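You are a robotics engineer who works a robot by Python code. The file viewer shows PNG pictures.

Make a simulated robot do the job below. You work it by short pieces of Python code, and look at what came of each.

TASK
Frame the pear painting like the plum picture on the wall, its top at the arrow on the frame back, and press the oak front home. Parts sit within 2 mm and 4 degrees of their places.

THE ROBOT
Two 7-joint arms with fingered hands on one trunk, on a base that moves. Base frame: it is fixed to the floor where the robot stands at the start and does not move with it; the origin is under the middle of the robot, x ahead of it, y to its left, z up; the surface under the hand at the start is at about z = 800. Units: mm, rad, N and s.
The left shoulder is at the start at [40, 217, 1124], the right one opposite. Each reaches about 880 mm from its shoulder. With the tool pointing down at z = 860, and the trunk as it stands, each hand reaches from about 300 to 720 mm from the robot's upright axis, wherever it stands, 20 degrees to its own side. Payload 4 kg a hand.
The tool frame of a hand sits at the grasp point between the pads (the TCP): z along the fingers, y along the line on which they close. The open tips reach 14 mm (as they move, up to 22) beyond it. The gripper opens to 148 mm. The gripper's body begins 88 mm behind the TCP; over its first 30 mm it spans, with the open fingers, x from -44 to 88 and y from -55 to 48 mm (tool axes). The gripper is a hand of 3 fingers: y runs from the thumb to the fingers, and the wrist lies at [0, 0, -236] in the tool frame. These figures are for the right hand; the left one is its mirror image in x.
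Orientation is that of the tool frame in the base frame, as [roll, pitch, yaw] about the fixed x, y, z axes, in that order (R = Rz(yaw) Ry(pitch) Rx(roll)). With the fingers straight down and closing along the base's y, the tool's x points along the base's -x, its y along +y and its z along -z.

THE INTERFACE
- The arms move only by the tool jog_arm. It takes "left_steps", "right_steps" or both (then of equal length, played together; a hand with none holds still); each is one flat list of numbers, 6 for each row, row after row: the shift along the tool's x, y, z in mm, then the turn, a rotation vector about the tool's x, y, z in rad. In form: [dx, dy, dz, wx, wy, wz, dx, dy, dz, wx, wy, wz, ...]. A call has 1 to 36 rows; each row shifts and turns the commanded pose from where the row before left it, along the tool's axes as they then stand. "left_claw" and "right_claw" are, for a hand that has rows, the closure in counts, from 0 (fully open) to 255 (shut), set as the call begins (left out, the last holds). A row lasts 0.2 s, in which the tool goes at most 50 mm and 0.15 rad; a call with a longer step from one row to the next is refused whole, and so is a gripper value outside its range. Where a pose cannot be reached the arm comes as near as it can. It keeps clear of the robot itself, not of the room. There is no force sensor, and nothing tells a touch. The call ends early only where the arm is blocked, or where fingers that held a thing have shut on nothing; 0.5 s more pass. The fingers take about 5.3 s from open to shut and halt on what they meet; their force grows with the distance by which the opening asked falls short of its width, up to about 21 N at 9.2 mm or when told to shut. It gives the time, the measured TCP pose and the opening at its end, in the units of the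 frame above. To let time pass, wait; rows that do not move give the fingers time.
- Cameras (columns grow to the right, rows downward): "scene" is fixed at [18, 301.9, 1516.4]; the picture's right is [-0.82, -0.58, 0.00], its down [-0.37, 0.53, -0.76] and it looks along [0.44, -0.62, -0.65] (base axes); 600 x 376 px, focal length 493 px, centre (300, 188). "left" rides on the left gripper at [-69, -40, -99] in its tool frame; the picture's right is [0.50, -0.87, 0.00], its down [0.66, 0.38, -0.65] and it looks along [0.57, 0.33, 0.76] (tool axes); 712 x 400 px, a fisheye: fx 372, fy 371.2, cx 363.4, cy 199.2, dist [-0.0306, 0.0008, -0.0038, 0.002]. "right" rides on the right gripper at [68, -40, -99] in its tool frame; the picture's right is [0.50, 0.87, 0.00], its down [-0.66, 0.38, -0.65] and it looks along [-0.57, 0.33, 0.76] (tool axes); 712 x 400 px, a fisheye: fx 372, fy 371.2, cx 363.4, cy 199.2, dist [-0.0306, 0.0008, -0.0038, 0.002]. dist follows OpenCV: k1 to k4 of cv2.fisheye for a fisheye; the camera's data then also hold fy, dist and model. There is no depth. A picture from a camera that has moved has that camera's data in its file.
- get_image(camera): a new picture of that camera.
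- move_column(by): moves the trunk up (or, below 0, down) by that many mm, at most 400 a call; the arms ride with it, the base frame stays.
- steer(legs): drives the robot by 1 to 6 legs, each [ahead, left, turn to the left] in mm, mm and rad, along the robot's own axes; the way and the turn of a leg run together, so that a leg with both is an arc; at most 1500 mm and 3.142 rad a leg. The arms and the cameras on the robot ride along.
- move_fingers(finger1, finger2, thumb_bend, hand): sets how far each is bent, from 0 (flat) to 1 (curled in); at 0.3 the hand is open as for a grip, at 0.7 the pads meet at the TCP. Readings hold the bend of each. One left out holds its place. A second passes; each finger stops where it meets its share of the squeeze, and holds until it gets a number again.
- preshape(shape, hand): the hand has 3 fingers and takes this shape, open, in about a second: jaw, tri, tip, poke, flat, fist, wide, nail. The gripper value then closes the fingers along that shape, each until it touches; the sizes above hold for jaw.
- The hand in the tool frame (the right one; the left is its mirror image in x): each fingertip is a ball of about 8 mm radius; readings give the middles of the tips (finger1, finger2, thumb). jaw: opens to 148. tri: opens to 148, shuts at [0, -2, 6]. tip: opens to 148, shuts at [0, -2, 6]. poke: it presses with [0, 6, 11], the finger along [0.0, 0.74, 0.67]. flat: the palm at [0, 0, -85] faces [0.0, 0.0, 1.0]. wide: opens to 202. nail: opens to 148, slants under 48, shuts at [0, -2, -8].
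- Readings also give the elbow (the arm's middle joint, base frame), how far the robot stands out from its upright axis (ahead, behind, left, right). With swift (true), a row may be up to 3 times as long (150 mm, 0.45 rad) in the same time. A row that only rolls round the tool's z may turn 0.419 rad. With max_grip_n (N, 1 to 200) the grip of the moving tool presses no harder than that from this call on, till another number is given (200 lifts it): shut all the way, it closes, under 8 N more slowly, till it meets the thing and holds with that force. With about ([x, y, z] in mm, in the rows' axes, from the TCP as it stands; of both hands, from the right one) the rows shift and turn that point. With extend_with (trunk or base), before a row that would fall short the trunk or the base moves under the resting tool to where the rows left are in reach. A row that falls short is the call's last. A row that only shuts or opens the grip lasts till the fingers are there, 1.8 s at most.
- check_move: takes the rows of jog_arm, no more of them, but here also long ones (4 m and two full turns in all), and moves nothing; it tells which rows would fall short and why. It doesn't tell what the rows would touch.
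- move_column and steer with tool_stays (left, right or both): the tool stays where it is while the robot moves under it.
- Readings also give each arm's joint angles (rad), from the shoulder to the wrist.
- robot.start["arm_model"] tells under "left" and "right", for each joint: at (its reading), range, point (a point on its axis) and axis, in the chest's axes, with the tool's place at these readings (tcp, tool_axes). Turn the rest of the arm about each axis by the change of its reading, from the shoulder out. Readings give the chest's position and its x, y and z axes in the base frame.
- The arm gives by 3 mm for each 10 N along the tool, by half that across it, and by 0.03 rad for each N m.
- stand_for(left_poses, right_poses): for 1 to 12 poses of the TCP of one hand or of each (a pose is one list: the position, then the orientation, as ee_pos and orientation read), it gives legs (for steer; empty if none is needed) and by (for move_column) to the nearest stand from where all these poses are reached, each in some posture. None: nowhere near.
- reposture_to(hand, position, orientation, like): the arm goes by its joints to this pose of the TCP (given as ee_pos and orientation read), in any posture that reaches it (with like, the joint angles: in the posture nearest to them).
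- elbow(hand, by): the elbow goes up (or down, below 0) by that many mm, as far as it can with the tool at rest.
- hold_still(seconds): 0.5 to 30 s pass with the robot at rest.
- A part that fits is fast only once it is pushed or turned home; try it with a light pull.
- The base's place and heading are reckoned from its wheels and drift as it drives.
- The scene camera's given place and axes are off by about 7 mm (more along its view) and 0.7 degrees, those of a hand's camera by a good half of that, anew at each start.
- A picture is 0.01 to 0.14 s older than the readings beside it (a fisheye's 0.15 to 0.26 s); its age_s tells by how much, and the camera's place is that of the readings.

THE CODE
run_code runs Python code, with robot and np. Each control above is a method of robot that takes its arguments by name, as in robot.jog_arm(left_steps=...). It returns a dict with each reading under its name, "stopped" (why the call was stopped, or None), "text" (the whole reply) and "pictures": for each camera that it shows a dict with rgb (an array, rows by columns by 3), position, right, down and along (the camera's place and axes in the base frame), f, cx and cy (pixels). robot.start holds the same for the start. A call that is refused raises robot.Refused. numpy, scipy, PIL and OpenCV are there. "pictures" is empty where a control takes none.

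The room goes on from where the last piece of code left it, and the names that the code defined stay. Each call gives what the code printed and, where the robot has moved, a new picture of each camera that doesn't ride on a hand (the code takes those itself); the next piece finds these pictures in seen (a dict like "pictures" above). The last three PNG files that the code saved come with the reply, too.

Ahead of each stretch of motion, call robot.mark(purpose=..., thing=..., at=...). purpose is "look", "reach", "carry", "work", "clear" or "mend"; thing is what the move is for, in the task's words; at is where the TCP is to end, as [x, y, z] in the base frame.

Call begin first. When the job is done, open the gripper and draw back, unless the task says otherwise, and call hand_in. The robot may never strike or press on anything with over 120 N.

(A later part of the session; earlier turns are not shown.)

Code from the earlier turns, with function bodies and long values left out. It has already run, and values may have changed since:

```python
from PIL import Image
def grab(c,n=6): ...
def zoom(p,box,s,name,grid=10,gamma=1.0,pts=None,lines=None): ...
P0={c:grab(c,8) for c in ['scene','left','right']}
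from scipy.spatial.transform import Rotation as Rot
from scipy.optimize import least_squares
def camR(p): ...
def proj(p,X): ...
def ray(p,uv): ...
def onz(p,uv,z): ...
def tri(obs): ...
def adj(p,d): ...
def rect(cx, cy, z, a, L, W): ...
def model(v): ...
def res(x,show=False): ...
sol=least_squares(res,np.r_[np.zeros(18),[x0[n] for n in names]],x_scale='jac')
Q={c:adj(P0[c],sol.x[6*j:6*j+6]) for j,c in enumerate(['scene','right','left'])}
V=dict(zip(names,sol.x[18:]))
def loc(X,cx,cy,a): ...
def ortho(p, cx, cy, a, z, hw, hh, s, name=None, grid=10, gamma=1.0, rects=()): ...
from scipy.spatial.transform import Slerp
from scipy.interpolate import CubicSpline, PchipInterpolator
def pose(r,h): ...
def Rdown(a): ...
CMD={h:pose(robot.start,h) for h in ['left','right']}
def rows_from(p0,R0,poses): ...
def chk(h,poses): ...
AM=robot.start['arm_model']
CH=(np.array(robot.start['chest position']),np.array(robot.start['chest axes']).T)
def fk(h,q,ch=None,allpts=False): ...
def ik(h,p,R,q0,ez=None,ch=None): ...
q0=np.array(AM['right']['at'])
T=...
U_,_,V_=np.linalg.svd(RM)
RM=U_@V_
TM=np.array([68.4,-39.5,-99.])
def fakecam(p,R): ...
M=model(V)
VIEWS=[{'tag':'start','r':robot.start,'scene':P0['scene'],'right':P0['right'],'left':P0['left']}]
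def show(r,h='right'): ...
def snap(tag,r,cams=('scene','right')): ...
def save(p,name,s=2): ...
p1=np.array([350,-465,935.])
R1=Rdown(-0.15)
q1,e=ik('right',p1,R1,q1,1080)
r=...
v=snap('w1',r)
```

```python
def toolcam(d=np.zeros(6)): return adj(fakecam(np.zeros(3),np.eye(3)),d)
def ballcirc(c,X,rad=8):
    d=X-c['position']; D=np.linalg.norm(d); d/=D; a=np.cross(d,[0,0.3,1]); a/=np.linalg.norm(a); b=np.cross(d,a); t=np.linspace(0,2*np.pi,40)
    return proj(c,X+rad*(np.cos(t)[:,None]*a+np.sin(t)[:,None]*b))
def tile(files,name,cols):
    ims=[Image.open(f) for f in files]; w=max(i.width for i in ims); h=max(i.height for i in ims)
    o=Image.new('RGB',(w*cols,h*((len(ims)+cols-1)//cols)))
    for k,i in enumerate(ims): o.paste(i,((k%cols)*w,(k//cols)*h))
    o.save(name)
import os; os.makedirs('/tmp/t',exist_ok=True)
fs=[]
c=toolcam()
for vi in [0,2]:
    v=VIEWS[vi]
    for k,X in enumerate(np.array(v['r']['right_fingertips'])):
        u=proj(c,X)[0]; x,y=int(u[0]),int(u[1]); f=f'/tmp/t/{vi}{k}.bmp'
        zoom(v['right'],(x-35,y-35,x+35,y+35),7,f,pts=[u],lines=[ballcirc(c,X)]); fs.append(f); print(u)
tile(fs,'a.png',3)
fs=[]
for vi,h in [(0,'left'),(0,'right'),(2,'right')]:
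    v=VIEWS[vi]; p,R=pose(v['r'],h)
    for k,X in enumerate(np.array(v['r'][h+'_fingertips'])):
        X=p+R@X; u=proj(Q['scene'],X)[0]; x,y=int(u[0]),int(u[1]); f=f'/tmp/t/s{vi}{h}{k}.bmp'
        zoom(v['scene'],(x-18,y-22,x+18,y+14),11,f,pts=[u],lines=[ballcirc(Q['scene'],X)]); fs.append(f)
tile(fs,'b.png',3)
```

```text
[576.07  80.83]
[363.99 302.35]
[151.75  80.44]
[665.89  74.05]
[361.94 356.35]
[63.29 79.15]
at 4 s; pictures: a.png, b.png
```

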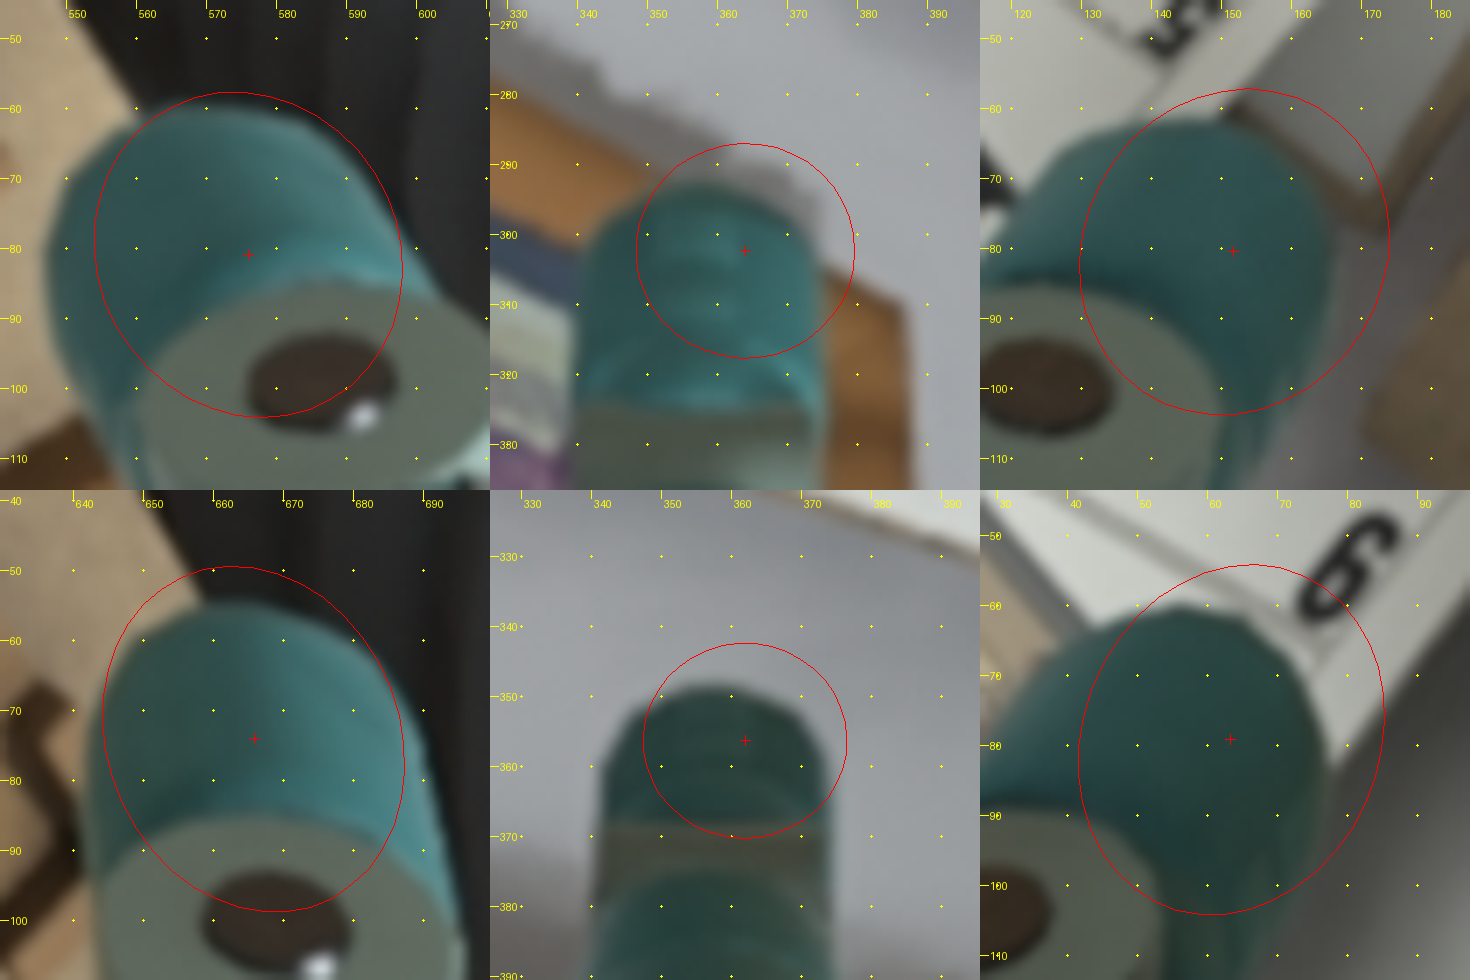

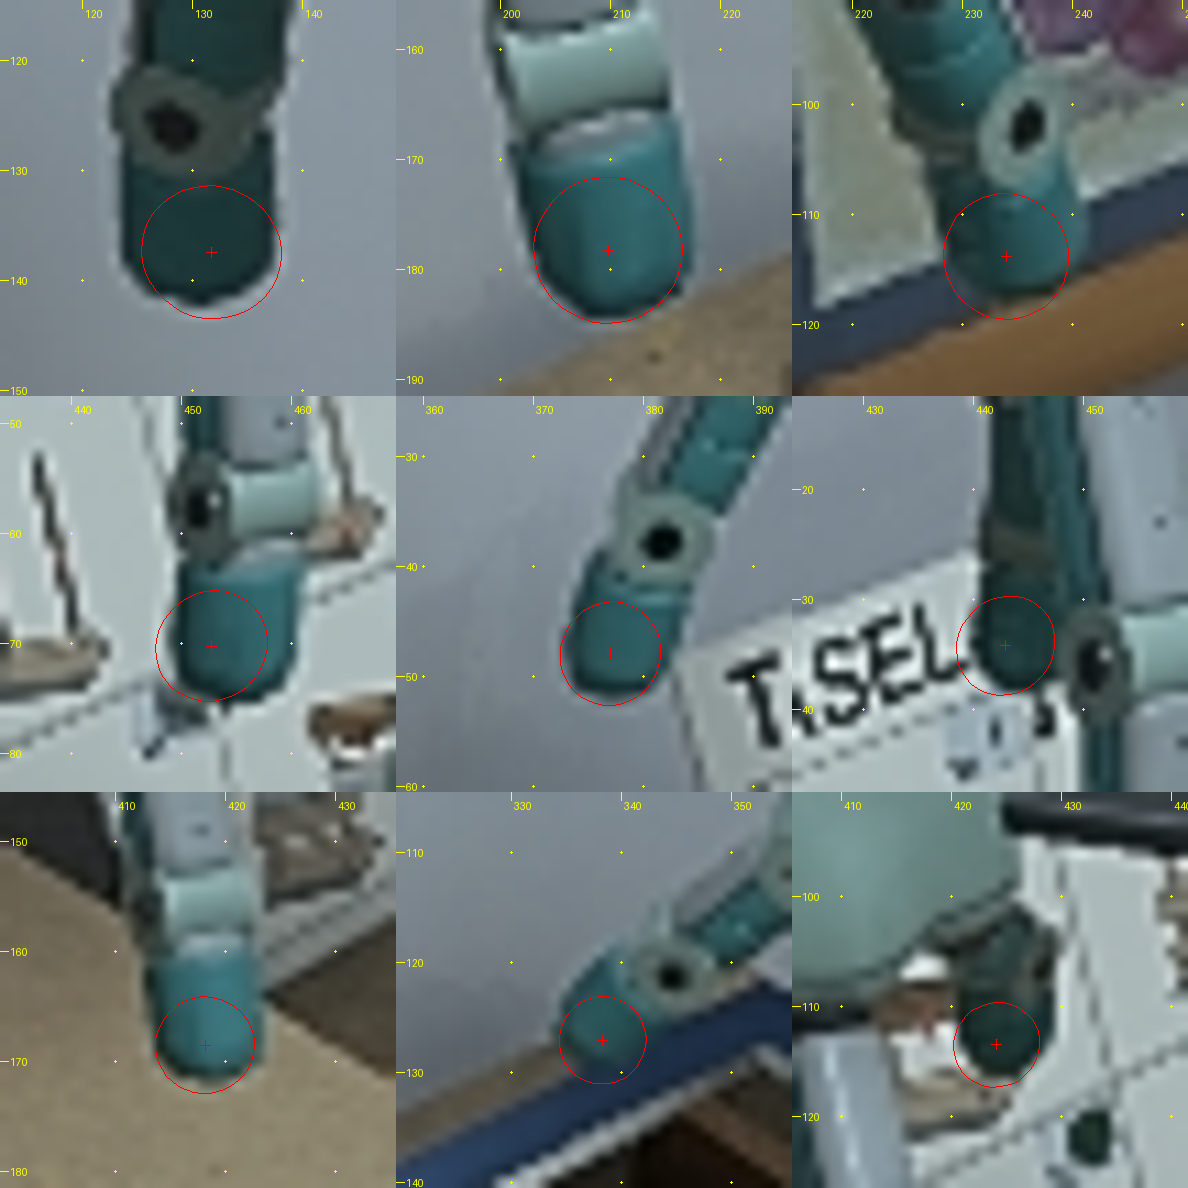

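```python
from scipy.ndimage import map_coordinates, gaussian_filter1d
# ---- parameters: name -> [value, prior mean, prior sigma]
PR={}
def par(n,val,sig=None,mean=None): PR[n]=[float(val),float(val if mean is None else mean),sig]
for o,k in [('mat','m'),('paint','p'),('glass','g'),('back','b'),('front','f')]:
    for s in 'xya': par(o+'.'+s,V[k+s])
par('zt',799,4,800); par('hs',28,4); par('tp',1.2,0.5); par('tm',2.5,0.7); par('tg',2.7,0.5)
par('L',160.5,2); par('W',120.5,2); par('mwL',116,5); par('mwW',82,5)
par('hb',10,3); par('hp',7,1.5); par('bL',176,3); par('bW',136,3); par('iL',162,3); par('iW',122,3); par('pl',25,3); par('lL',158,4); par('lW',118,4)
par('au0',52,3); par('au1',36,3); par('aw',11,3)
par('fL',200,3); par('fW',160,3); par('fh',22,3); par('fiL',146,3); par('fiW',106,3); par('fih',20,3)
for j,c in enumerate(['scene','right','left']):
    s=1 if c=='scene' else 0.55
    for i,sg in enumerate([5,5,9,.01,.01,.01]): par(f'{c}.m{i}',sol.x[6*j+i],sg*s,0)
    par(c+'.bias',0,0.4)
par('tipshort',2,2)
def vals(): return {k:v[0] for k,v in PR.items()}
def frame(o,v):
    # object frame: origin at the middle of its underside; x=far(top), y=left, z=up
    kind=o.split('#')[0]
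    z=v[o+'.z'] if o+'.z' in v else v['zt']+(v['hs'] if kind in('mat','paint','glass') else 0)
    R=Rot.from_euler('xyz',[v.get(o+'.rx',0),v.get(o+'.ry',0),v[o+'.a']]).as_matrix()
    return np.array([v[o+'.x'],v[o+'.y'],z]),R
def redges(L,W,z,pre):
    c=np.array([[W/2,L/2,z],[W/2,-L/2,z],[-W/2,-L/2,z],[-W/2,L/2,z]])
    return {pre+n:(c[i],c[(i+1)%4]) for i,n in enumerate('FRNL')}
def ledges(kind,v):
    E={}
    if kind=='paint': E.update(redges(v['L'],v['W'],v['tp'],'t')); E.update(redges(v['L'],v['W'],0,'b'))
    if kind=='mat': E.update(redges(v['L'],v['W'],v['tm'],'t')); E.update(redges(v['L'],v['W'],0,'b')); E.update(redges(v['mwL'],v['mwW'],v['tm'],'w'))
    if kind=='glass': E.update(redges(v['L'],v['W'],v['tg'],'t')); E.update(redges(v['L'],v['W'],0,'b'))
    if kind=='front': E.update(redges(v['fL'],v['fW'],v['fh'],'t')); E.update(redges(v['fL'],v['fW'],0,'b')); E.update(redges(v['fiL'],v['fiW'],v['fih'],'w'))
    if kind=='back':
        h=v['hb']; H=h+v['hp']
        E.update(redges(v['bL'],v['bW'],h,'t')); E.update(redges(v['bL'],v['bW'],0,'b')); E.update(redges(v['lL'],v['lW'],h,'l'))
        a=np.array([[v['au0'],0,h],[v['au1'],-v['aw'],h],[v['au1'],v['aw'],h]])
        for i in range(3): E[f'a{i}']=(a[i],a[(i+1)%3])
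        for n,(su,sv) in {'FL':(1,1),'FR':(1,-1),'NR':(-1,-1),'NL':(-1,1)}.items():
            s=np.array([su,sv,1]); U,Vv,u,w,l=v['bW']/2,v['bL']/2,v['iW']/2,v['iL']/2,v['pl']
            E[n+'ol']=(s*[U,Vv-l,H],s*[U,Vv,H]); E[n+'os']=(s*[U-l,Vv,H],s*[U,Vv,H])
            E[n+'il']=(s*[u,Vv-l,H],s*[u,w,H]); E[n+'is']=(s*[U-l,w,H],s*[u,w,H])
            E[n+'bl']=(s*[u,Vv-l,h],s*[u,w,h]); E[n+'bs']=(s*[U-l,w,h],s*[u,w,h])
    return E
def wedges(o,v):
    p,R=frame(o,v); return {k:(p+R@a,p+R@b) for k,(a,b) in ledges(o.split('#')[0],v).items()}
def vcam(vi,c,v):
    p=VIEWS[vi][c]; d=np.array([v[f'{c}.m{i}'] for i in range(6)])
    if c!='scene':
        if f'v{vi}{c}.0' not in PR:
            for i in range(6): par(f'v{vi}{c}.{i}',0,0.6 if i<3 else 0.0025)
        d=d+np.array([v.get(f'v{vi}{c}.{i}',0) for i in range(6)])
    return adj(p,d)
def vtool(vi,v):
    # true tool pose of the right hand in a view
    q=adj(VIEWS[vi]['right'],np.array([v.get(f'v{vi}right.{i}',0) for i in range(6)])); R=camR(q)@RM.T
    return q['position']-R@TM,R
def fingermask(vi,c,X,v,rad=13):
    cam=vcam(vi,c,v); d=X-cam['position']; D=np.linalg.norm(d,axis=1); d=d/D[:,None]; bad=np.zeros(len(X),bool)
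    for h in ['left','right']:
        p,R=pose(VIEWS[vi]['r'],h)
        for t in np.array(VIEWS[vi]['r'][h+'_fingertips']):
            e=np.r_[t[:2]/np.linalg.norm(t[:2]),0]; b=e*42+[0,0,-82]
            for s in np.linspace(0,1,14):
                w=p+R@(b+(t-b)*s+e*7*np.sin(np.pi*s))-cam['position']; al=d@w
                bad|=(np.linalg.norm(w-al[:,None]*d,axis=1)<rad+2*np.sin(np.pi*s))&(al>0)&(al<D+12)
        if c=='scene':
            for z in np.linspace(-110,-270,9):
                w=p+R@[0,0,z]-cam['position']; al=d@w; bad|=np.linalg.norm(w-al[:,None]*d,axis=1)<52
    return bad
OBS={}
CHN={'lum':np.array([.33,.34,.33]),'blue':np.array([-1,0,1.]),'red':np.array([1,-1,0.]),'yel':np.array([0,1,-1.])}
def measure(vi,c,o,en,ch='lum',t=(0.04,0.96),rng=2.5,sign=0,w=1.0,minstep=3,step=3,rad=13):
    v=vals(); cam=vcam(vi,c,v); A,B=wedges(o,v)[en]; img=VIEWS[vi][c]['rgb']
    ln=np.linalg.norm(np.diff(proj(cam,A+(B-A)*np.linspace(*t,9)[:,None]),axis=0),axis=1).sum()
    ts=np.linspace(*t,int(np.clip(ln/step,3,60))); X=A+(B-A)*ts[:,None]
    uv=proj(cam,X); tg=proj(cam,X+(B-A)*1e-3)-uv; tg/=np.linalg.norm(tg,axis=1)[:,None]; nr=np.c_[-tg[:,1],tg[:,0]]
    ok=~fingermask(vi,c,X,v,rad)&(uv[:,0]>5)&(uv[:,1]>5)&(uv[:,0]<img.shape[1]-6)&(uv[:,1]<img.shape[0]-6)
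    g=img@CHN[ch]; lum=img@CHN['lum']; s=np.arange(-rng-3,rng+3.01,0.25); out=[]
    for i in np.where(ok)[0]:
        pts=uv[i]+s[:,None,None]*nr[i]+np.linspace(-1.5,1.5,5)[None,:,None]*tg[i]
        pr=map_coordinates(g,[pts[...,1],pts[...,0]],order=1,mode='nearest').mean(1)
        gr=gaussian_filter1d(pr,2.4,order=1)*4; a=np.abs(gr) if sign==0 else gr*sign
        k=np.argmax(np.where(np.abs(s)<=rng,a,-1e9))
        if a[k]<minstep/3 or a[k]<a[k-1] or a[k]<a[k+1]: continue
        off=s[k]+0.25*0.5*(a[k-1]-a[k+1])/(a[k-1]-2*a[k]+a[k+1]-1e-12)
        pl=map_coordinates(lum,[pts[...,1],pts[...,0]],order=1,mode='nearest').mean(1); l0,l1=pl[k-10],pl[k+10]
        out.append(np.r_[uv[i]+off*nr[i],nr[i],(l1-l0)/(l1+l0+1e-6),off,ts[i]])
    if len(out)>=2: OBS[(vi,c,o,en)]=(np.array(out),w)
    else: OBS.pop((vi,c,o,en),None)
TIPS=[(0,'right','right',0,(571,84)),(0,'right','right',1,(357,309.5)),(0,'right','right',2,(142,85.5)),(2,'right','right',0,(665,78)),(2,'right','right',1,(358,364)),(2,'right','right',2,(54,84)),
      (0,'scene','left',0,(130.7,135.6)),(0,'scene','left',1,(210,177.6)),(0,'scene','left',2,(234.8,111.4)),(0,'scene','right',0,(454.8,70)),(0,'scene','right',1,(378,47.1)),(2,'scene','right',0,(418.4,167)),(2,'scene','right',1,(338.6,125)),(2,'scene','right',2,(424.4,112.5))]
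def eres(key,v,cache):
    vi,c,o,en=key
    if (vi,c) not in cache: cache[(vi,c)]=vcam(vi,c,v)
    if o not in cache: cache[o]=wedges(o,v)
    cam=cache[(vi,c)]; A,B=cache[o][en]; m,w=OBS[key]
    X=A+(B-A)*m[:,6:7]
    return ((proj(cam,X)-m[:,:2])*m[:,2:4]).sum(1)-v[c+'.bias']*m[:,4]
def camR(p):
    return np.array([p['right'],p['down'],p['along']],float).T
EXTRA=[]
def solve(free=None,keys=None,tips=True,verbose=True):
    keys=list(OBS) if keys is None else keys
    for k in keys: vcam(k[0],k[1],vals())
    free=list(PR) if free is None else free; base=vals()
    def f(x):
        v=dict(base); v.update(zip(free,x)); cache={}; r=[]
        for k in keys:
            e=eres(k,v,cache); n=len(e); sg=0.25 if k[1]=='scene' else 0.35
            e=np.sign(e)*np.sqrt(2*0.25*(np.sqrt(1+e*e/0.25)-1))
            r.append(e/sg*OBS[k][1]*np.sqrt(min(1,(2+n/15)/n)))
        if tips:
            for vi,c,h,k,uv in TIPS:
                t=np.array(VIEWS[vi]['r'][h+'_fingertips'][k]); e=np.r_[t[:2]/np.linalg.norm(t[:2]),0]; d=t-(e*55+[0,0,-76]); t=t-v['tipshort']*d/np.linalg.norm(d)
                if c=='scene':
                    p,R=vtool(vi,v) if h=='right' else pose(VIEWS[vi]['r'],h); r.append((proj(vcam(vi,c,v),p+R@t)[0]-uv)/0.7)
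                else: r.append((proj(toolcam(np.array([v[f'right.m{i}'] for i in range(6)])),t)[0]-uv)/2.0)
        for fn in EXTRA: r.append(np.atleast_1d(fn(v)))
        r.append([(v[n]-PR[n][1])/PR[n][2] for n in free if PR[n][2]])
        return np.concatenate(r)
    s=least_squares(f,[base[n] for n in free],x_scale='jac',max_nfev=15)
    sd=np.sqrt(np.diag(np.linalg.pinv(s.jac.T@s.jac,rcond=1e-14)))
    for n,x in zip(free,s.x): PR[n][0]=float(x)
    SD.update(zip(free,sd))
    if verbose: print('cost',round(s.cost,1))
SD={}
def rep(pred):
    print(', '.join((f'{n}={PR[n][0]:.4f}±{SD.get(n,0):.4f}' if SD.get(n,1)<0.03 else f'{n}={PR[n][0]:.2f}±{SD.get(n,0):.2f}') for n in PR if pred(n)))
def resrep(pred=lambda k:True):
    v=vals(); cache={}; g={}
    for k in OBS:
        if pred(k):
            e=eres(k,v,cache); g.setdefault(k[:3],[]).append(f'{k[3]}:{np.median(e):.2f}/{e.std():.2f}({len(e)})')
    for k in g: print(k,' '.join(g[k]))
def overlay(vi,c,objs,box,s,name,only=None,gamma=1.0,grid=0,pts=True):
    v=vals(); cam=vcam(vi,c,v); L=[]; Pp=[]
    for o in objs:
        for en,(A,B) in wedges(o,v).items():
            if (only(en) if only else (vi,c,o,en) in OBS): L.append(proj(cam,A+(B-A)*np.linspace(0,1,25)[:,None]))
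    zoom(VIEWS[vi][c],box,s,name,grid=grid,lines=L,gamma=gamma)
def sil(vi,c,o):
    # silhouette edge names of a slab seen from a camera
    v=vals(); p,R=frame(o,v); l=R.T@(vcam(vi,c,v)['position']-p); E=ledges(o.split('#')[0],v); W2,L2=E['tF'][0][:2]
    return [('b' if s else 't')+n for n,s in zip('FRNL',[l[0]>W2,l[1]<-L2,l[0]<-W2,l[1]>L2])]
def meas_paint(vi,c,o='paint',rng=2.5,skip=''):
    for en in sil(vi,c,o):
        if en[1] not in skip: measure(vi,c,o,en,'lum',rng=rng,sign=1,minstep=10)
def meas_mat(vi,c,o='mat',rng=2.5,skip=''):
    for en in sil(vi,c,o):
        if en[0]=='t' and en[1] not in skip: measure(vi,c,o,en,'blue',rng=rng,sign=1,minstep=8,w=0.7)
    for n in 'FRNL': measure(vi,c,o,'w'+n,'blue',rng=rng,sign=-1,minstep=8,w=0.7)
def meas_arrow(vi,c,o='back',rng=2.5):
    for i in range(3): measure(vi,c,o,f'a{i}','lum',t=(0.2,0.8),rng=rng,sign=-1,step=1.5)
for vi,c in [(0,'scene'),(0,'right'),(2,'right')]:
    meas_paint(vi,c,rng=5 if vi==2 else 2.5); meas_mat(vi,c,rng=5 if vi==2 else 2.5); meas_arrow(vi,c,rng=5 if vi==2 else 2.5)
resrep()
overlay(2,'right',['paint','mat','back','front','glass'],(100,0,680,400),3,'a.png',only=lambda e:True)
```

```text
(0, 'scene', 'paint') tF:0.19/0.09(20) tR:0.34/0.07(13) bN:0.41/0.15(21) bL:0.02/0.12(13)
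(0, 'scene', 'mat') tF:-0.50/0.07(16) tR:-0.23/0.18(12) wF:-0.42/0.52(12) wR:0.51/0.14(8) wN:0.56/0.15(12) wL:1.12/0.20(9)
(0, 'scene', 'back') a0:0.86/0.07(3) a1:-0.46/0.05(3) a2:-0.40/0.04(3)
(0, 'right', 'paint') tF:0.49/0.10(28) bR:0.36/0.14(24) bN:0.28/0.17(30) tL:0.43/0.13(21)
(0, 'right', 'mat') tF:-0.43/0.09(36) tR:0.25/0.08(26) tL:-0.10/0.13(25) wF:0.29/0.10(26) wN:0.56/0.19(29) wL:2.50/0.02(2)
(0, 'right', 'back') a0:-0.12/0.16(5) a1:-0.78/0.05(6) a2:0.96/0.11(6)
(2, 'right', 'paint') tF:1.36/0.12(36) bR:-0.75/0.22(31) bN:0.17/0.44(38) tL:1.19/0.10(28)
(2, 'right', 'mat') tF:0.42/0.06(49) tR:1.98/0.14(29) tL:-0.02/0.10(32) wF:1.36/0.13(40) wN:0.27/0.21(48) wL:4.12/0.23(21)
(2, 'right', 'back') a0:-1.35/0.06(9) a1:-0.42/0.02(10) a2:1.98/0.02(10)
at 4 s; pictures: a.png
```

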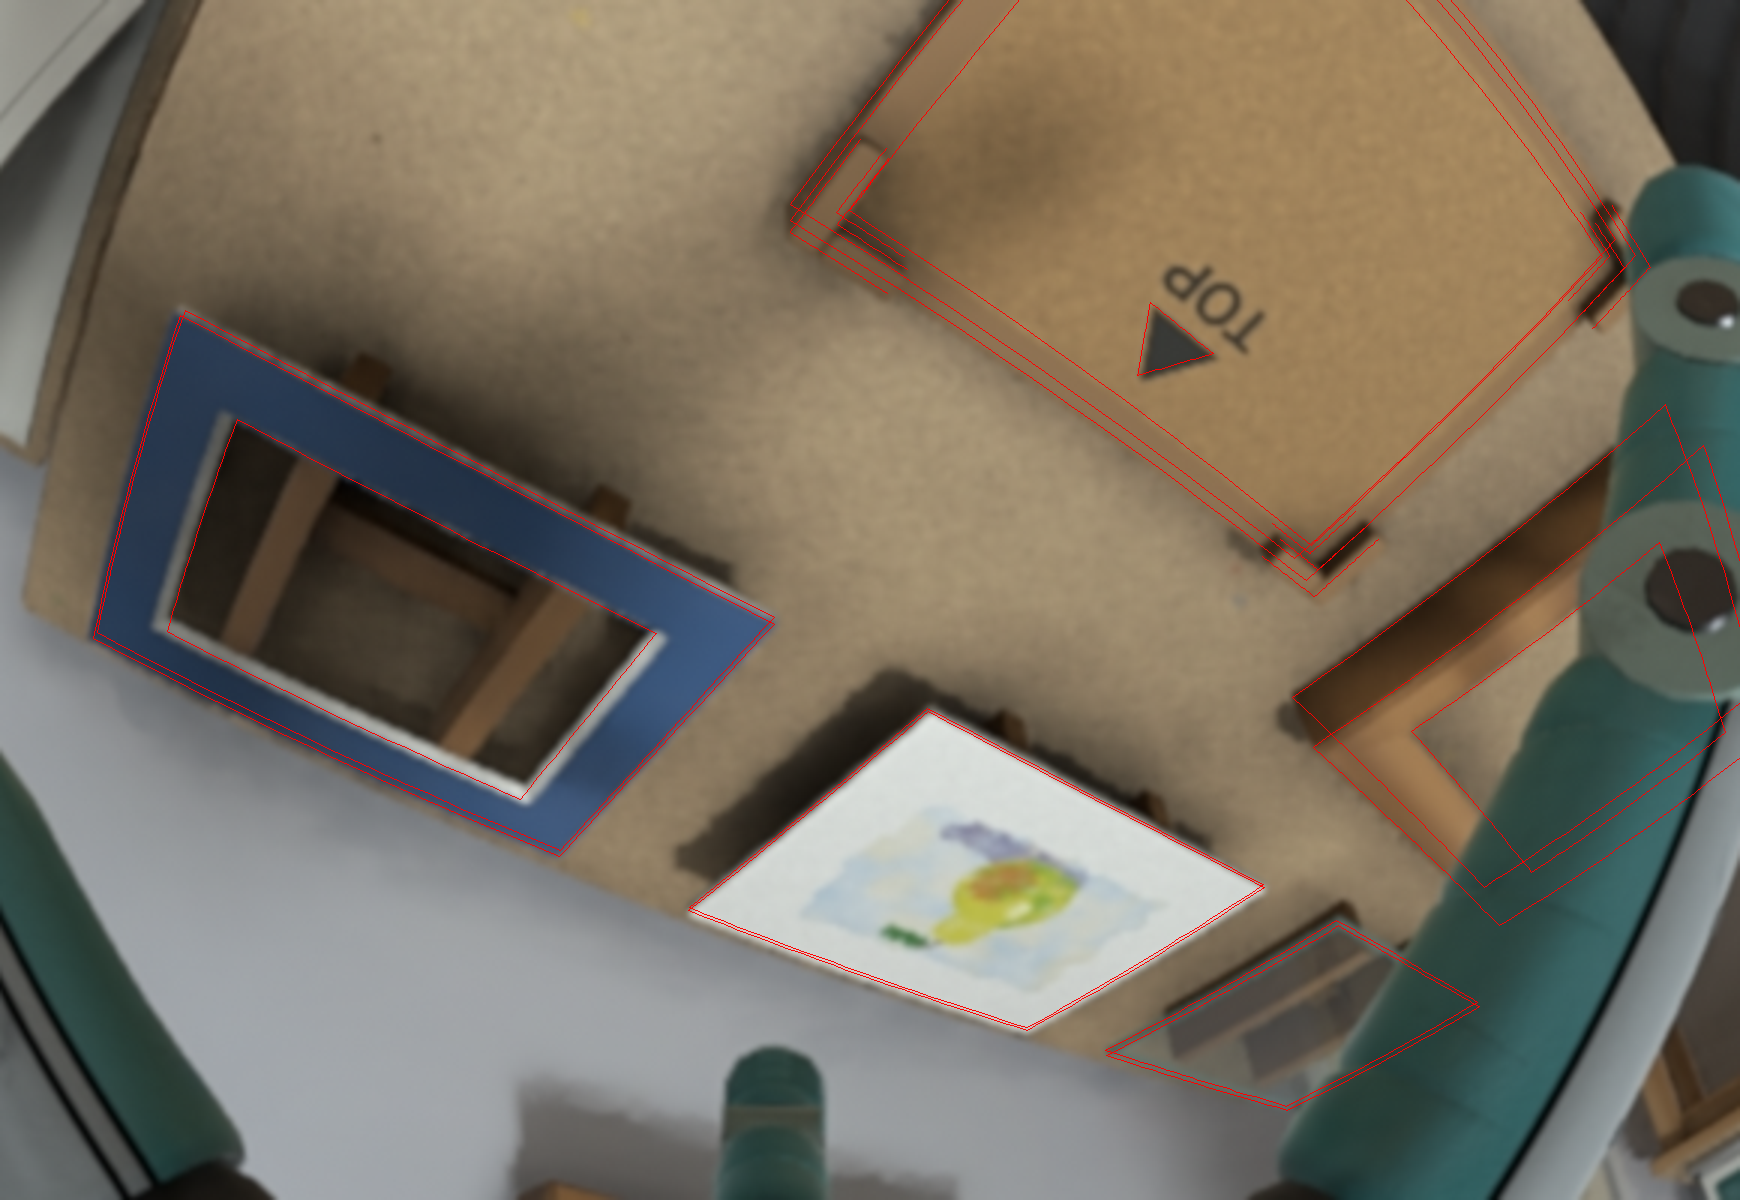

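```python
PR['mwL'][0]=120
def lcam(vi,c,o):
    v=vals(); p,R=frame(o,v); return R.T@(vcam(vi,c,v)['position']-p)
def meas_posts(vi,c,o='back',posts=('FL','FR','NR','NL'),rng=2,bottom=True,outer=True,inner=True):
    l=lcam(vi,c,o)
    for n in posts:
        su,sv={'FL':(1,1),'FR':(1,-1),'NR':(-1,-1),'NL':(-1,1)}[n]
        # sign for 'inside brighter'
        sl=-su*sv; ss=su*sv
        if inner and (61-su*l[0])/l[2]>0.35:
            measure(vi,c,o,n+'il','lum',t=(0.2,0.75),rng=rng,sign=-sl,step=1.5,w=0.7)
            if bottom: measure(vi,c,o,n+'bl','lum',t=(0.2,0.75),rng=rng,sign=sl,step=1.5,w=0.7)
        if inner and (81-sv*l[1])/l[2]>0.35:
            measure(vi,c,o,n+'is','lum',t=(0.2,0.75),rng=rng,sign=-ss,step=1.5,w=0.7)
            if bottom: measure(vi,c,o,n+'bs','lum',t=(0.2,0.75),rng=rng,sign=ss,step=1.5,w=0.7)
        if outer:
            for en,s,vis in [('ol',sl,su*l[0]>68),('os',ss,sv*l[1]>88)]:
                measure(vi,c,o,n+en,'lum' if vis else 'red',t=(0.2,0.8),rng=rng,sign=s,step=1.5,w=0.5)
def meas_back(vi,c,o='back',rng=2.5,tr={},posts=('FL','FR','NR','NL'),arrow=True):
    if arrow: meas_arrow(vi,c,o,rng)
    for en in sil(vi,c,o):
        n=en[1]; t=tr.get(n,(0.25,0.75))
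        if t is None: continue
        measure(vi,c,o,'l'+n,'yel',t=t,rng=rng,sign=1,w=0.8)
        if en[0]=='t': measure(vi,c,o,en,'red',t=t,rng=rng,sign=1,w=0.6)
        else:
            measure(vi,c,o,'t'+n,'lum',t=t,rng=rng,sign=1,w=0.8); measure(vi,c,o,en,'lum',t=t,rng=rng,sign=-1,w=0.6)
    meas_posts(vi,c,o,posts,rng)
def meas_front(vi,c,o='front',rng=2.5,tr={},bot=True):
    for en in sil(vi,c,o):
        n=en[1]; t=tr.get(n,(0.08,0.92))
        if t is None: continue
        if en[0]=='t':
            measure(vi,c,o,en,'red',t=t,rng=rng,sign=1,w=0.3); measure(vi,c,o,'w'+n,'red',t=t,rng=rng,sign=-1,w=0.7)
        else:
            if bot: measure(vi,c,o,en,'lum',t=t,rng=rng,sign=-1,w=0.7,minstep=12)
            measure(vi,c,o,'w'+n,'red',t=t,rng=rng,sign=-1,w=0.7)
def meas_glass(vi,c,o='glass',rng=2.5,skip=''):
    for en in sil(vi,c,o):
        if en[1] not in skip: measure(vi,c,o,en,'red',rng=rng,sign=-1,w=0.6)
import time
for it in range(2):
    rg=3.5 if it==0 else 2
    for vi,c in [(0,'scene'),(0,'right'),(1,'right'),(2,'right')]:
        meas_paint(vi,c,rng=rg); meas_mat(vi,c,rng=rg); meas_glass(vi,c,rng=rg)
        if c=='scene': meas_back(vi,c,rng=1.5,tr={'N':(0.2,0.65),'L':(0.3,0.75)},posts=('FL','FR','NR')); meas_front(vi,c,rng=1.5,tr={'N':(0.2,0.9)})
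        else: meas_back(vi,c,rng=rg); meas_front(vi,c,rng=rg)
    meas_front(0,'left',rng=rg); meas_back(0,'left',rng=rg,posts=('NR',),arrow=False)
    OBS.pop((0,'scene','front','bL'),None)
    t0=time.time(); solve(); print(time.time()-t0)
rep(lambda n:True); resrep()
overlay(2,'right',['back'],(350,0,660,210),5,'a.png')
overlay(0,'scene',['back','front','glass'],(125,170,445,345),5,'b.png')
```

```text
cost 85.6
8.20598840713501
cost 84.8
6.831733226776123
mat.x=483.30±0.77, mat.y=-520.24±0.71, mat.a=-0.2316±0.0028, paint.x=536.71±0.76, paint.y=-317.18±0.75, paint.a=-0.2581±0.0028, glass.x=588.24±0.97, glass.y=-114.49±1.02, glass.a=-0.2847±0.0057, back.x=306.66±0.68, back.y=-361.00±0.53, back.a=-0.2171±0.0023, front.x=396.18±0.83, front.y=-132.66±0.70, front.a=-0.3380±0.0033, zt=800.26±1.05, hs=28.75±0.58, tp=1.50±0.30, tm=1.40±0.40, tg=3.68±0.36, L=159.68±0.37, W=119.75±0.38, mwL=122.16±0.38, mwW=82.12±0.34, hb=13.03±0.45, hp=8.40±0.22, bL=175.44±0.36, bW=135.29±0.32, iL=161.88±0.43, iW=121.52±0.62, pl=24.98±3.00, lL=158.09±0.35, lW=118.11±0.29, au0=52.15±0.43, au1=35.84±0.16, aw=11.37±0.31, fL=201.02±0.94, fW=160.19±0.83, fh=23.21±1.13, fiL=147.15±0.44, fiW=107.45±0.42, fih=20.71±0.50, scene.m0=-4.95±1.75, scene.m1=4.28±1.59, scene.m2=14.65±1.66, scene.m3=-0.0081±0.0017, scene.m4=-0.0078±0.0020, scene.m5=-0.0105±0.0017, scene.bias=0.28±0.12, right.m0=2.51±0.51, right.m1=-2.22±0.58, right.m2=1.69±0.45, right.m3=0.0035±0.0018, right.m4=0.0028±0.0021, right.m5=-0.0001±0.0018, right.bias=0.55±0.14, left.m0=0.06±1.34, left.m1=2.51±1.87, left.m2=-0.41±1.97, left.m3=-0.0033±0.0043, left.m4=0.0008±0.0035, left.m5=0.0003±0.0030, left.bias=0.42±0.27, tipshort=-0.70±0.82, v0right.0=-0.04±0.50, v0right.1=-0.13±0.46, v0right.2=0.01±0.41, v0right.3=-0.0003±0.0015, v0right.4=-0.0006±0.0015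, v0right.5=-0.0002±0.0014, v2right.0=0.22±0.46, v2right.1=0.01±0.46, v2right.2=0.46±0.41, v2right.3=-0.0006±0.0015, v2right.4=0.0014±0.0016, v2right.5=0.0009±0.0014, v1right.0=0.02±0.50, v1right.1=0.05±0.49, v1right.2=-0.10±0.41, v1right.3=-0.0002±0.0015, v1right.4=-0.0004±0.0015, v1right.5=-0.0001±0.0014, v0left.0=0.00±0.59, v0left.1=0.12±0.59, v0left.2=-0.01±0.60, v0left.3=-0.0007±0.0024, v0left.4=0.0002±0.0023, v0left.5=0.0001±0.0023
(0, 'scene', 'paint') tF:-0.05/0.06(20) tR:0.06/0.02(13) bN:-0.00/0.14(21) bL:-0.29/0.04(13)
(0, 'scene', 'mat') tF:-0.10/0.08(16) tR:-0.02/0.14(13) wF:-0.10/0.52(12) wR:-0.10/0.15(8) wN:-0.03/0.14(13) wL:-0.18/0.17(9)
(0, 'scene', 'back') a0:0.01/0.10(3) a1:0.02/0.06(3) a2:0.07/0.02(3) lF:0.02/0.13(10) tF:-0.04/0.11(11) lR:0.32/0.24(8) tR:-0.21/0.10(10) lN:-0.14/0.11(9) tN:0.20/0.02(10) bN:-0.25/0.07(10) lL:0.09/0.13(8) tL:0.10/0.02(9) bL:-0.32/0.04(9) FLil:-0.05/0.05(3) FLbl:-0.14/0.25(3) FLol:-0.14/0.04(4) FLos:-0.06/0.02(4) FRil:-0.11/0.02(3) FRbl:-0.09/0.02(3) FRis:0.14/0.04(3) FRbs:-0.08/0.03(3) FRol:0.14/0.09(3) FRos:-0.26/0.11(4) NRis:-0.19/0.02(3) NRbs:-0.01/0.04(3) NRol:0.01/0.20(3) NRos:0.12/0.13(4)
(0, 'right', 'paint') tF:-0.03/0.06(28) bR:0.07/0.10(24) bN:0.02/0.05(30) tL:0.03/0.11(21)
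(0, 'right', 'mat') tF:-0.14/0.05(36) tR:-0.02/0.08(27) tL:-0.00/0.12(25) wF:0.11/0.09(28) wN:-0.13/0.21(30) wL:0.28/0.14(17) wR:-0.07/0.11(18)
(0, 'right', 'back') a0:0.05/0.09(6) a1:0.02/0.04(7) a2:0.07/0.09(6) lF:-0.05/0.19(20) tF:-0.01/0.11(22) lR:-0.17/0.16(8) tR:-0.29/0.05(7) bR:0.41/0.06(6) lN:-0.08/0.23(17) tN:0.14/0.09(16) lL:0.10/0.19(14) tL:-0.10/0.13(16) FLis:-0.01/0.04(5) FLbs:-0.07/0.05(4) FLol:0.06/0.05(6) FLos:-0.01/0.09(7) FRol:-0.11/0.07(8) FRos:0.07/0.02(8) NLis:0.04/0.03(3) NLbs:0.06/0.05(4) NLol:0.09/0.07(3)
(2, 'right', 'paint') tF:0.01/0.06(36) bR:-0.29/0.14(32) bN:-0.08/0.30(38) tL:0.04/0.06(28)
(2, 'right', 'mat') tF:-0.36/0.17(53) tR:0.05/0.07(34) tL:-0.12/0.07(32) wF:0.17/0.07(42) wN:-0.04/0.17(51) wL:0.00/0.09(22) wR:0.04/0.06(23)
(2, 'right', 'back') a0:0.01/0.07(10) a1:-0.03/0.02(11) a2:-0.15/0.02(10) lF:0.17/0.22(32) tF:-0.04/0.13(35) lR:-0.21/0.23(12) tR:0.34/0.07(11) bR:-0.02/0.08(8) lN:-0.09/0.26(21) tN:0.09/0.08(19) lL:0.14/0.22(23) tL:-0.14/0.10(26) FLbs:0.40/0.05(7) FLol:0.25/0.14(8) FRol:-0.15/0.22(15) FRos:0.05/0.08(16) FLis:0.13/0.03(7) FLos:0.08/0.11(11)
(0, 'scene', 'glass') tF:0.23/0.04(24) tR:-0.11/0.06(13) bN:0.33/0.06(26) bL:0.85/0.05(14)
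(0, 'scene', 'front') tF:0.15/0.09(28) wF:-0.12/0.13(21) tR:-0.40/0.04(20) wR:0.05/0.08(13) bN:0.07/0.05(26) wN:-0.10/0.05(19) wL:0.02/0.06(14)
(0, 'right', 'glass') tF:0.83/0.10(18) bR:1.08/0.10(21) bN:0.26/0.10(18) tL:0.16/0.10(18)
(0, 'right', 'front') tF:-0.59/0.09(25) wF:0.08/0.09(18) bR:-0.01/0.08(26) wR:0.03/0.13(17) tL:0.51/0.05(3) wL:-0.09/0.09(3)
(1, 'right', 'paint') tF:-0.00/0.06(28) bR:0.06/0.13(24) bN:0.03/0.07(30) tL:0.03/0.10(21)
(1, 'right', 'mat') tF:-0.16/0.06(36) tR:0.01/0.09(27) tL:-0.01/0.10(25) wF:0.15/0.13(28) wR:-0.07/0.05(18) wN:-0.12/0.22(30) wL:0.09/0.07(17)
(1, 'right', 'glass') tF:0.85/0.11(18) bR:1.07/0.09(21) bN:0.24/0.09(18) tL:0.14/0.13(18)
(1, 'right', 'back') a0:0.02/0.08(6) a1:-0.04/0.06(7) a2:-0.03/0.09(6) lF:0.13/0.30(20) tF:-0.03/0.09(22) lR:0.11/0.14(8) tR:-0.33/0.03(7) bR:0.33/0.09(6) lN:-0.09/0.23(17) tN:0.13/0.12(16) lL:0.00/0.17(14) tL:-0.11/0.15(16) FLis:0.01/0.03(5) FLbs:-0.07/0.01(4) FLol:0.26/0.16(6) FLos:-0.00/0.08(7) FRol:-0.14/0.08(8) FRos:0.09/0.03(8) NLis:0.03/0.01(5) NLbs:0.01/0.13(4) NLol:-0.01/0.13(7) NLos:-0.08/0.05(7)
(1, 'right', 'front') tF:-0.53/0.15(25) wF:0.13/0.08(18) bR:-0.05/0.09(30) wR:-0.04/0.13(20) tN:-0.05/0.13(26) wN:0.11/0.07(19) tL:0.56/0.09(25) wL:-0.00/0.25(17)
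(2, 'right', 'glass') tF:-0.19/0.11(12) bR:1.33/0.16(27)
(2, 'right', 'front') tF:-0.48/0.08(8) wF:0.19/0.05(2) bR:0.20/0.05(30) wR:-0.10/0.08(6)
(0, 'left', 'front') tR:-0.23/0.09(18) wR:-0.04/0.07(12) tN:0.28/0.35(44) wN:-0.08/0.09(33) tL:-0.61/0.14(24) wL:0.05/0.09(16)
(0, 'left', 'back') lR:-0.01/0.25(8) tR:-0.26/0.07(9) lN:0.10/0.12(13) tN:-0.05/0.09(12) tL:0.21/0.05(11) bL:-0.46/0.06(11) NRil:-0.19/0.03(3) NRbl:0.32/0.12(3) NRis:-0.15/0.04(4) NRbs:0.06/0.02(4) NRol:-0.15/0.06(4) NRos:0.40/0.06(6) lL:-0.14/0.09(11)
at 4 s; pictures: a.png, b.png
```

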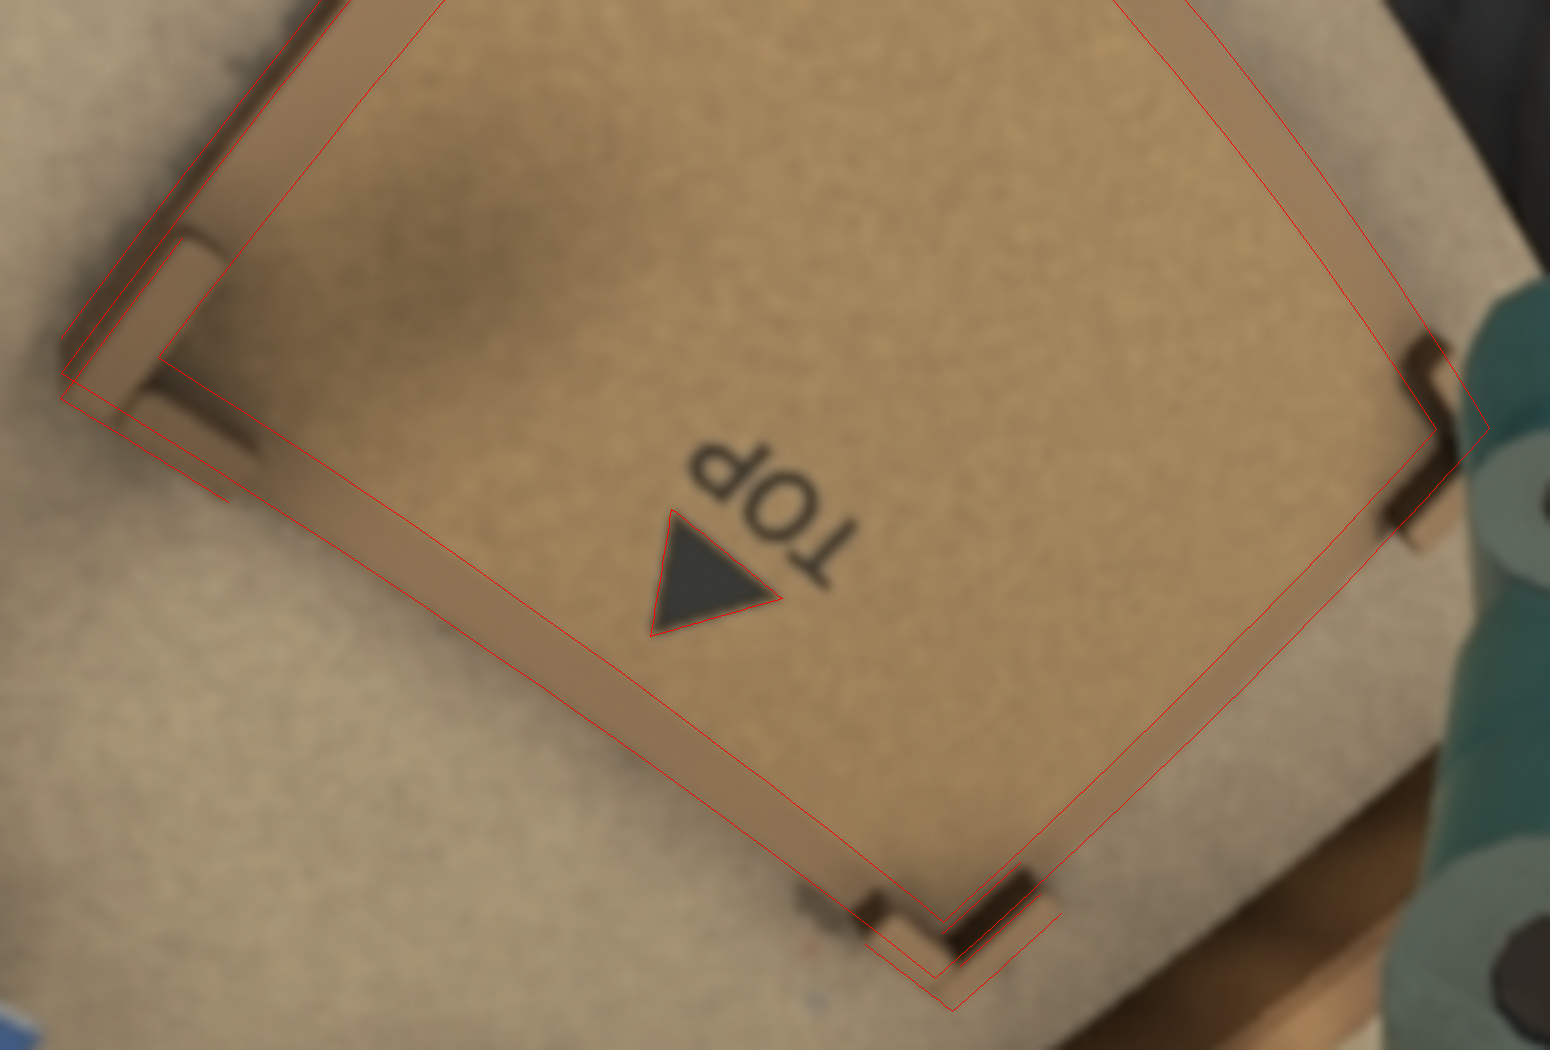

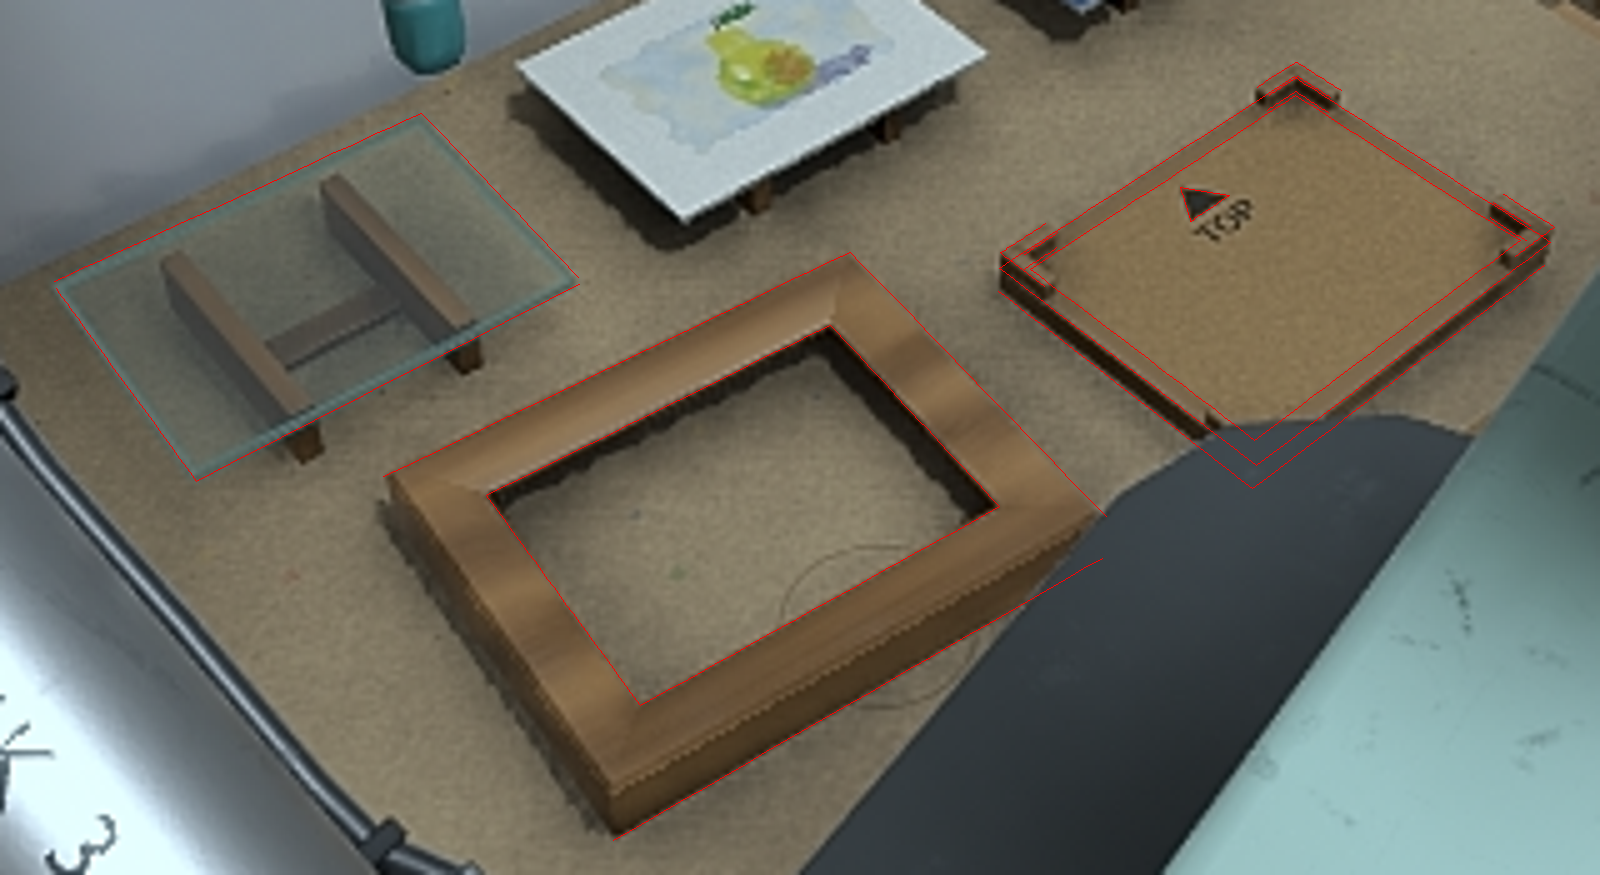

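```python
def path(h,wps,n):
    # smooth path from the commanded pose through waypoints [(pos,R),...] in n rows, eased at both ends
    p0,R0=CMD[h]; ps=np.array([p0]+[np.array(w[0],float) for w in wps]); Rs=Rot.from_matrix([R0]+[w[1] for w in wps])
    d=np.r_[0,np.cumsum(np.maximum(np.linalg.norm(np.diff(ps,axis=0),axis=1),1e-3))]
    f=PchipInterpolator(d,ps); sl=Slerp(d,Rs)
    t=np.arange(1,n+1)/n; s=np.clip((3*t**2-2*t**3)*d[-1],0,d[-1])
    return [(f(x),sl(x).as_matrix()) for x in s]
def run(poses,claw=None,left=None,**kw):
    a={'right_steps':rows_from(*CMD['right'],poses)}
    if claw is not None: a['right_claw']=claw
    if left is not None: a['left_steps']=rows_from(*CMD['left'],left)
    r=robot.jog_arm(**a,**kw)
    CMD['right']=poses[-1]
    if left is not None: CMD['left']=left[-1]
    show(r); print('   cmd',CMD['right'][0],'text:',r['text'].split('time_s')[0][:300])
    return r
def yaw(R): return float(np.arctan2(-R[1,0],-R[0,0]))
def over(o,z,dy=9.1,dx=0):
    v=vals(); R=Rdown(v[o+'.a']); return np.array([v[o+'.x'],v[o+'.y'],z])-R@[dx,dy,0],R
tgt=over('paint',858)
robot.mark(purpose='reach',thing='pear painting',at=over('paint',839)[0].round(1).tolist())
r=run(path('right',[tgt],9),claw=48)
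v=snap('hoverP',r); vi=len(VIEWS)-1; print(vi,r.keys())
save(v['scene'],'b.png')
overlay(vi,'right',['paint','glass'],(0,0,712,400),2,'a.png',only=lambda e:True)
```

```text
t 6.2 stopped None
   ee_pos [532.2, -325.7, 857.4]
   orientation [3.138, 0.003, 2.888]
   finger_gap 160.8
   bend [0.23, 0.23, 0.2]
   fingertips [[78.7, 45.1, 1.2], [-79.0, 45.2, 1.1], [-0.2, -90.0, 1.3]]
   joint angles [1.243, 0.841, -1.129, 1.571, -2.56, 2.185, 1.717]
   elbow [292.8, -471.5, 1050.1]
   chest [4.8, -2.5, 1123.0] [-1.8, 1.8, -0.003]
   cmd [ 534.39 -325.98  858.  ] text: 
3 dict_keys(['stopped', 'text', 'time_s', 'left_ee_pos', 'left_orientation', 'left_finger_gap', 'left_shape', 'left_bend', 'left_fingertips', 'left_joint angles', 'left_elbow', 'right_ee_pos', 'right_orientation', 'right_finger_gap', 'right_shape', 'right_bend', 'right_fingertips', 'right_joint angles', 'right_elbow', "right joints allow a turn about the tool's z of", 'trunk travel left (down, up)', 'robot x, y, heading', 'stands out', 'chest position', 'chest axes', 'pictures'])
at 6 s; pictures: scene, b.png, a.png
```

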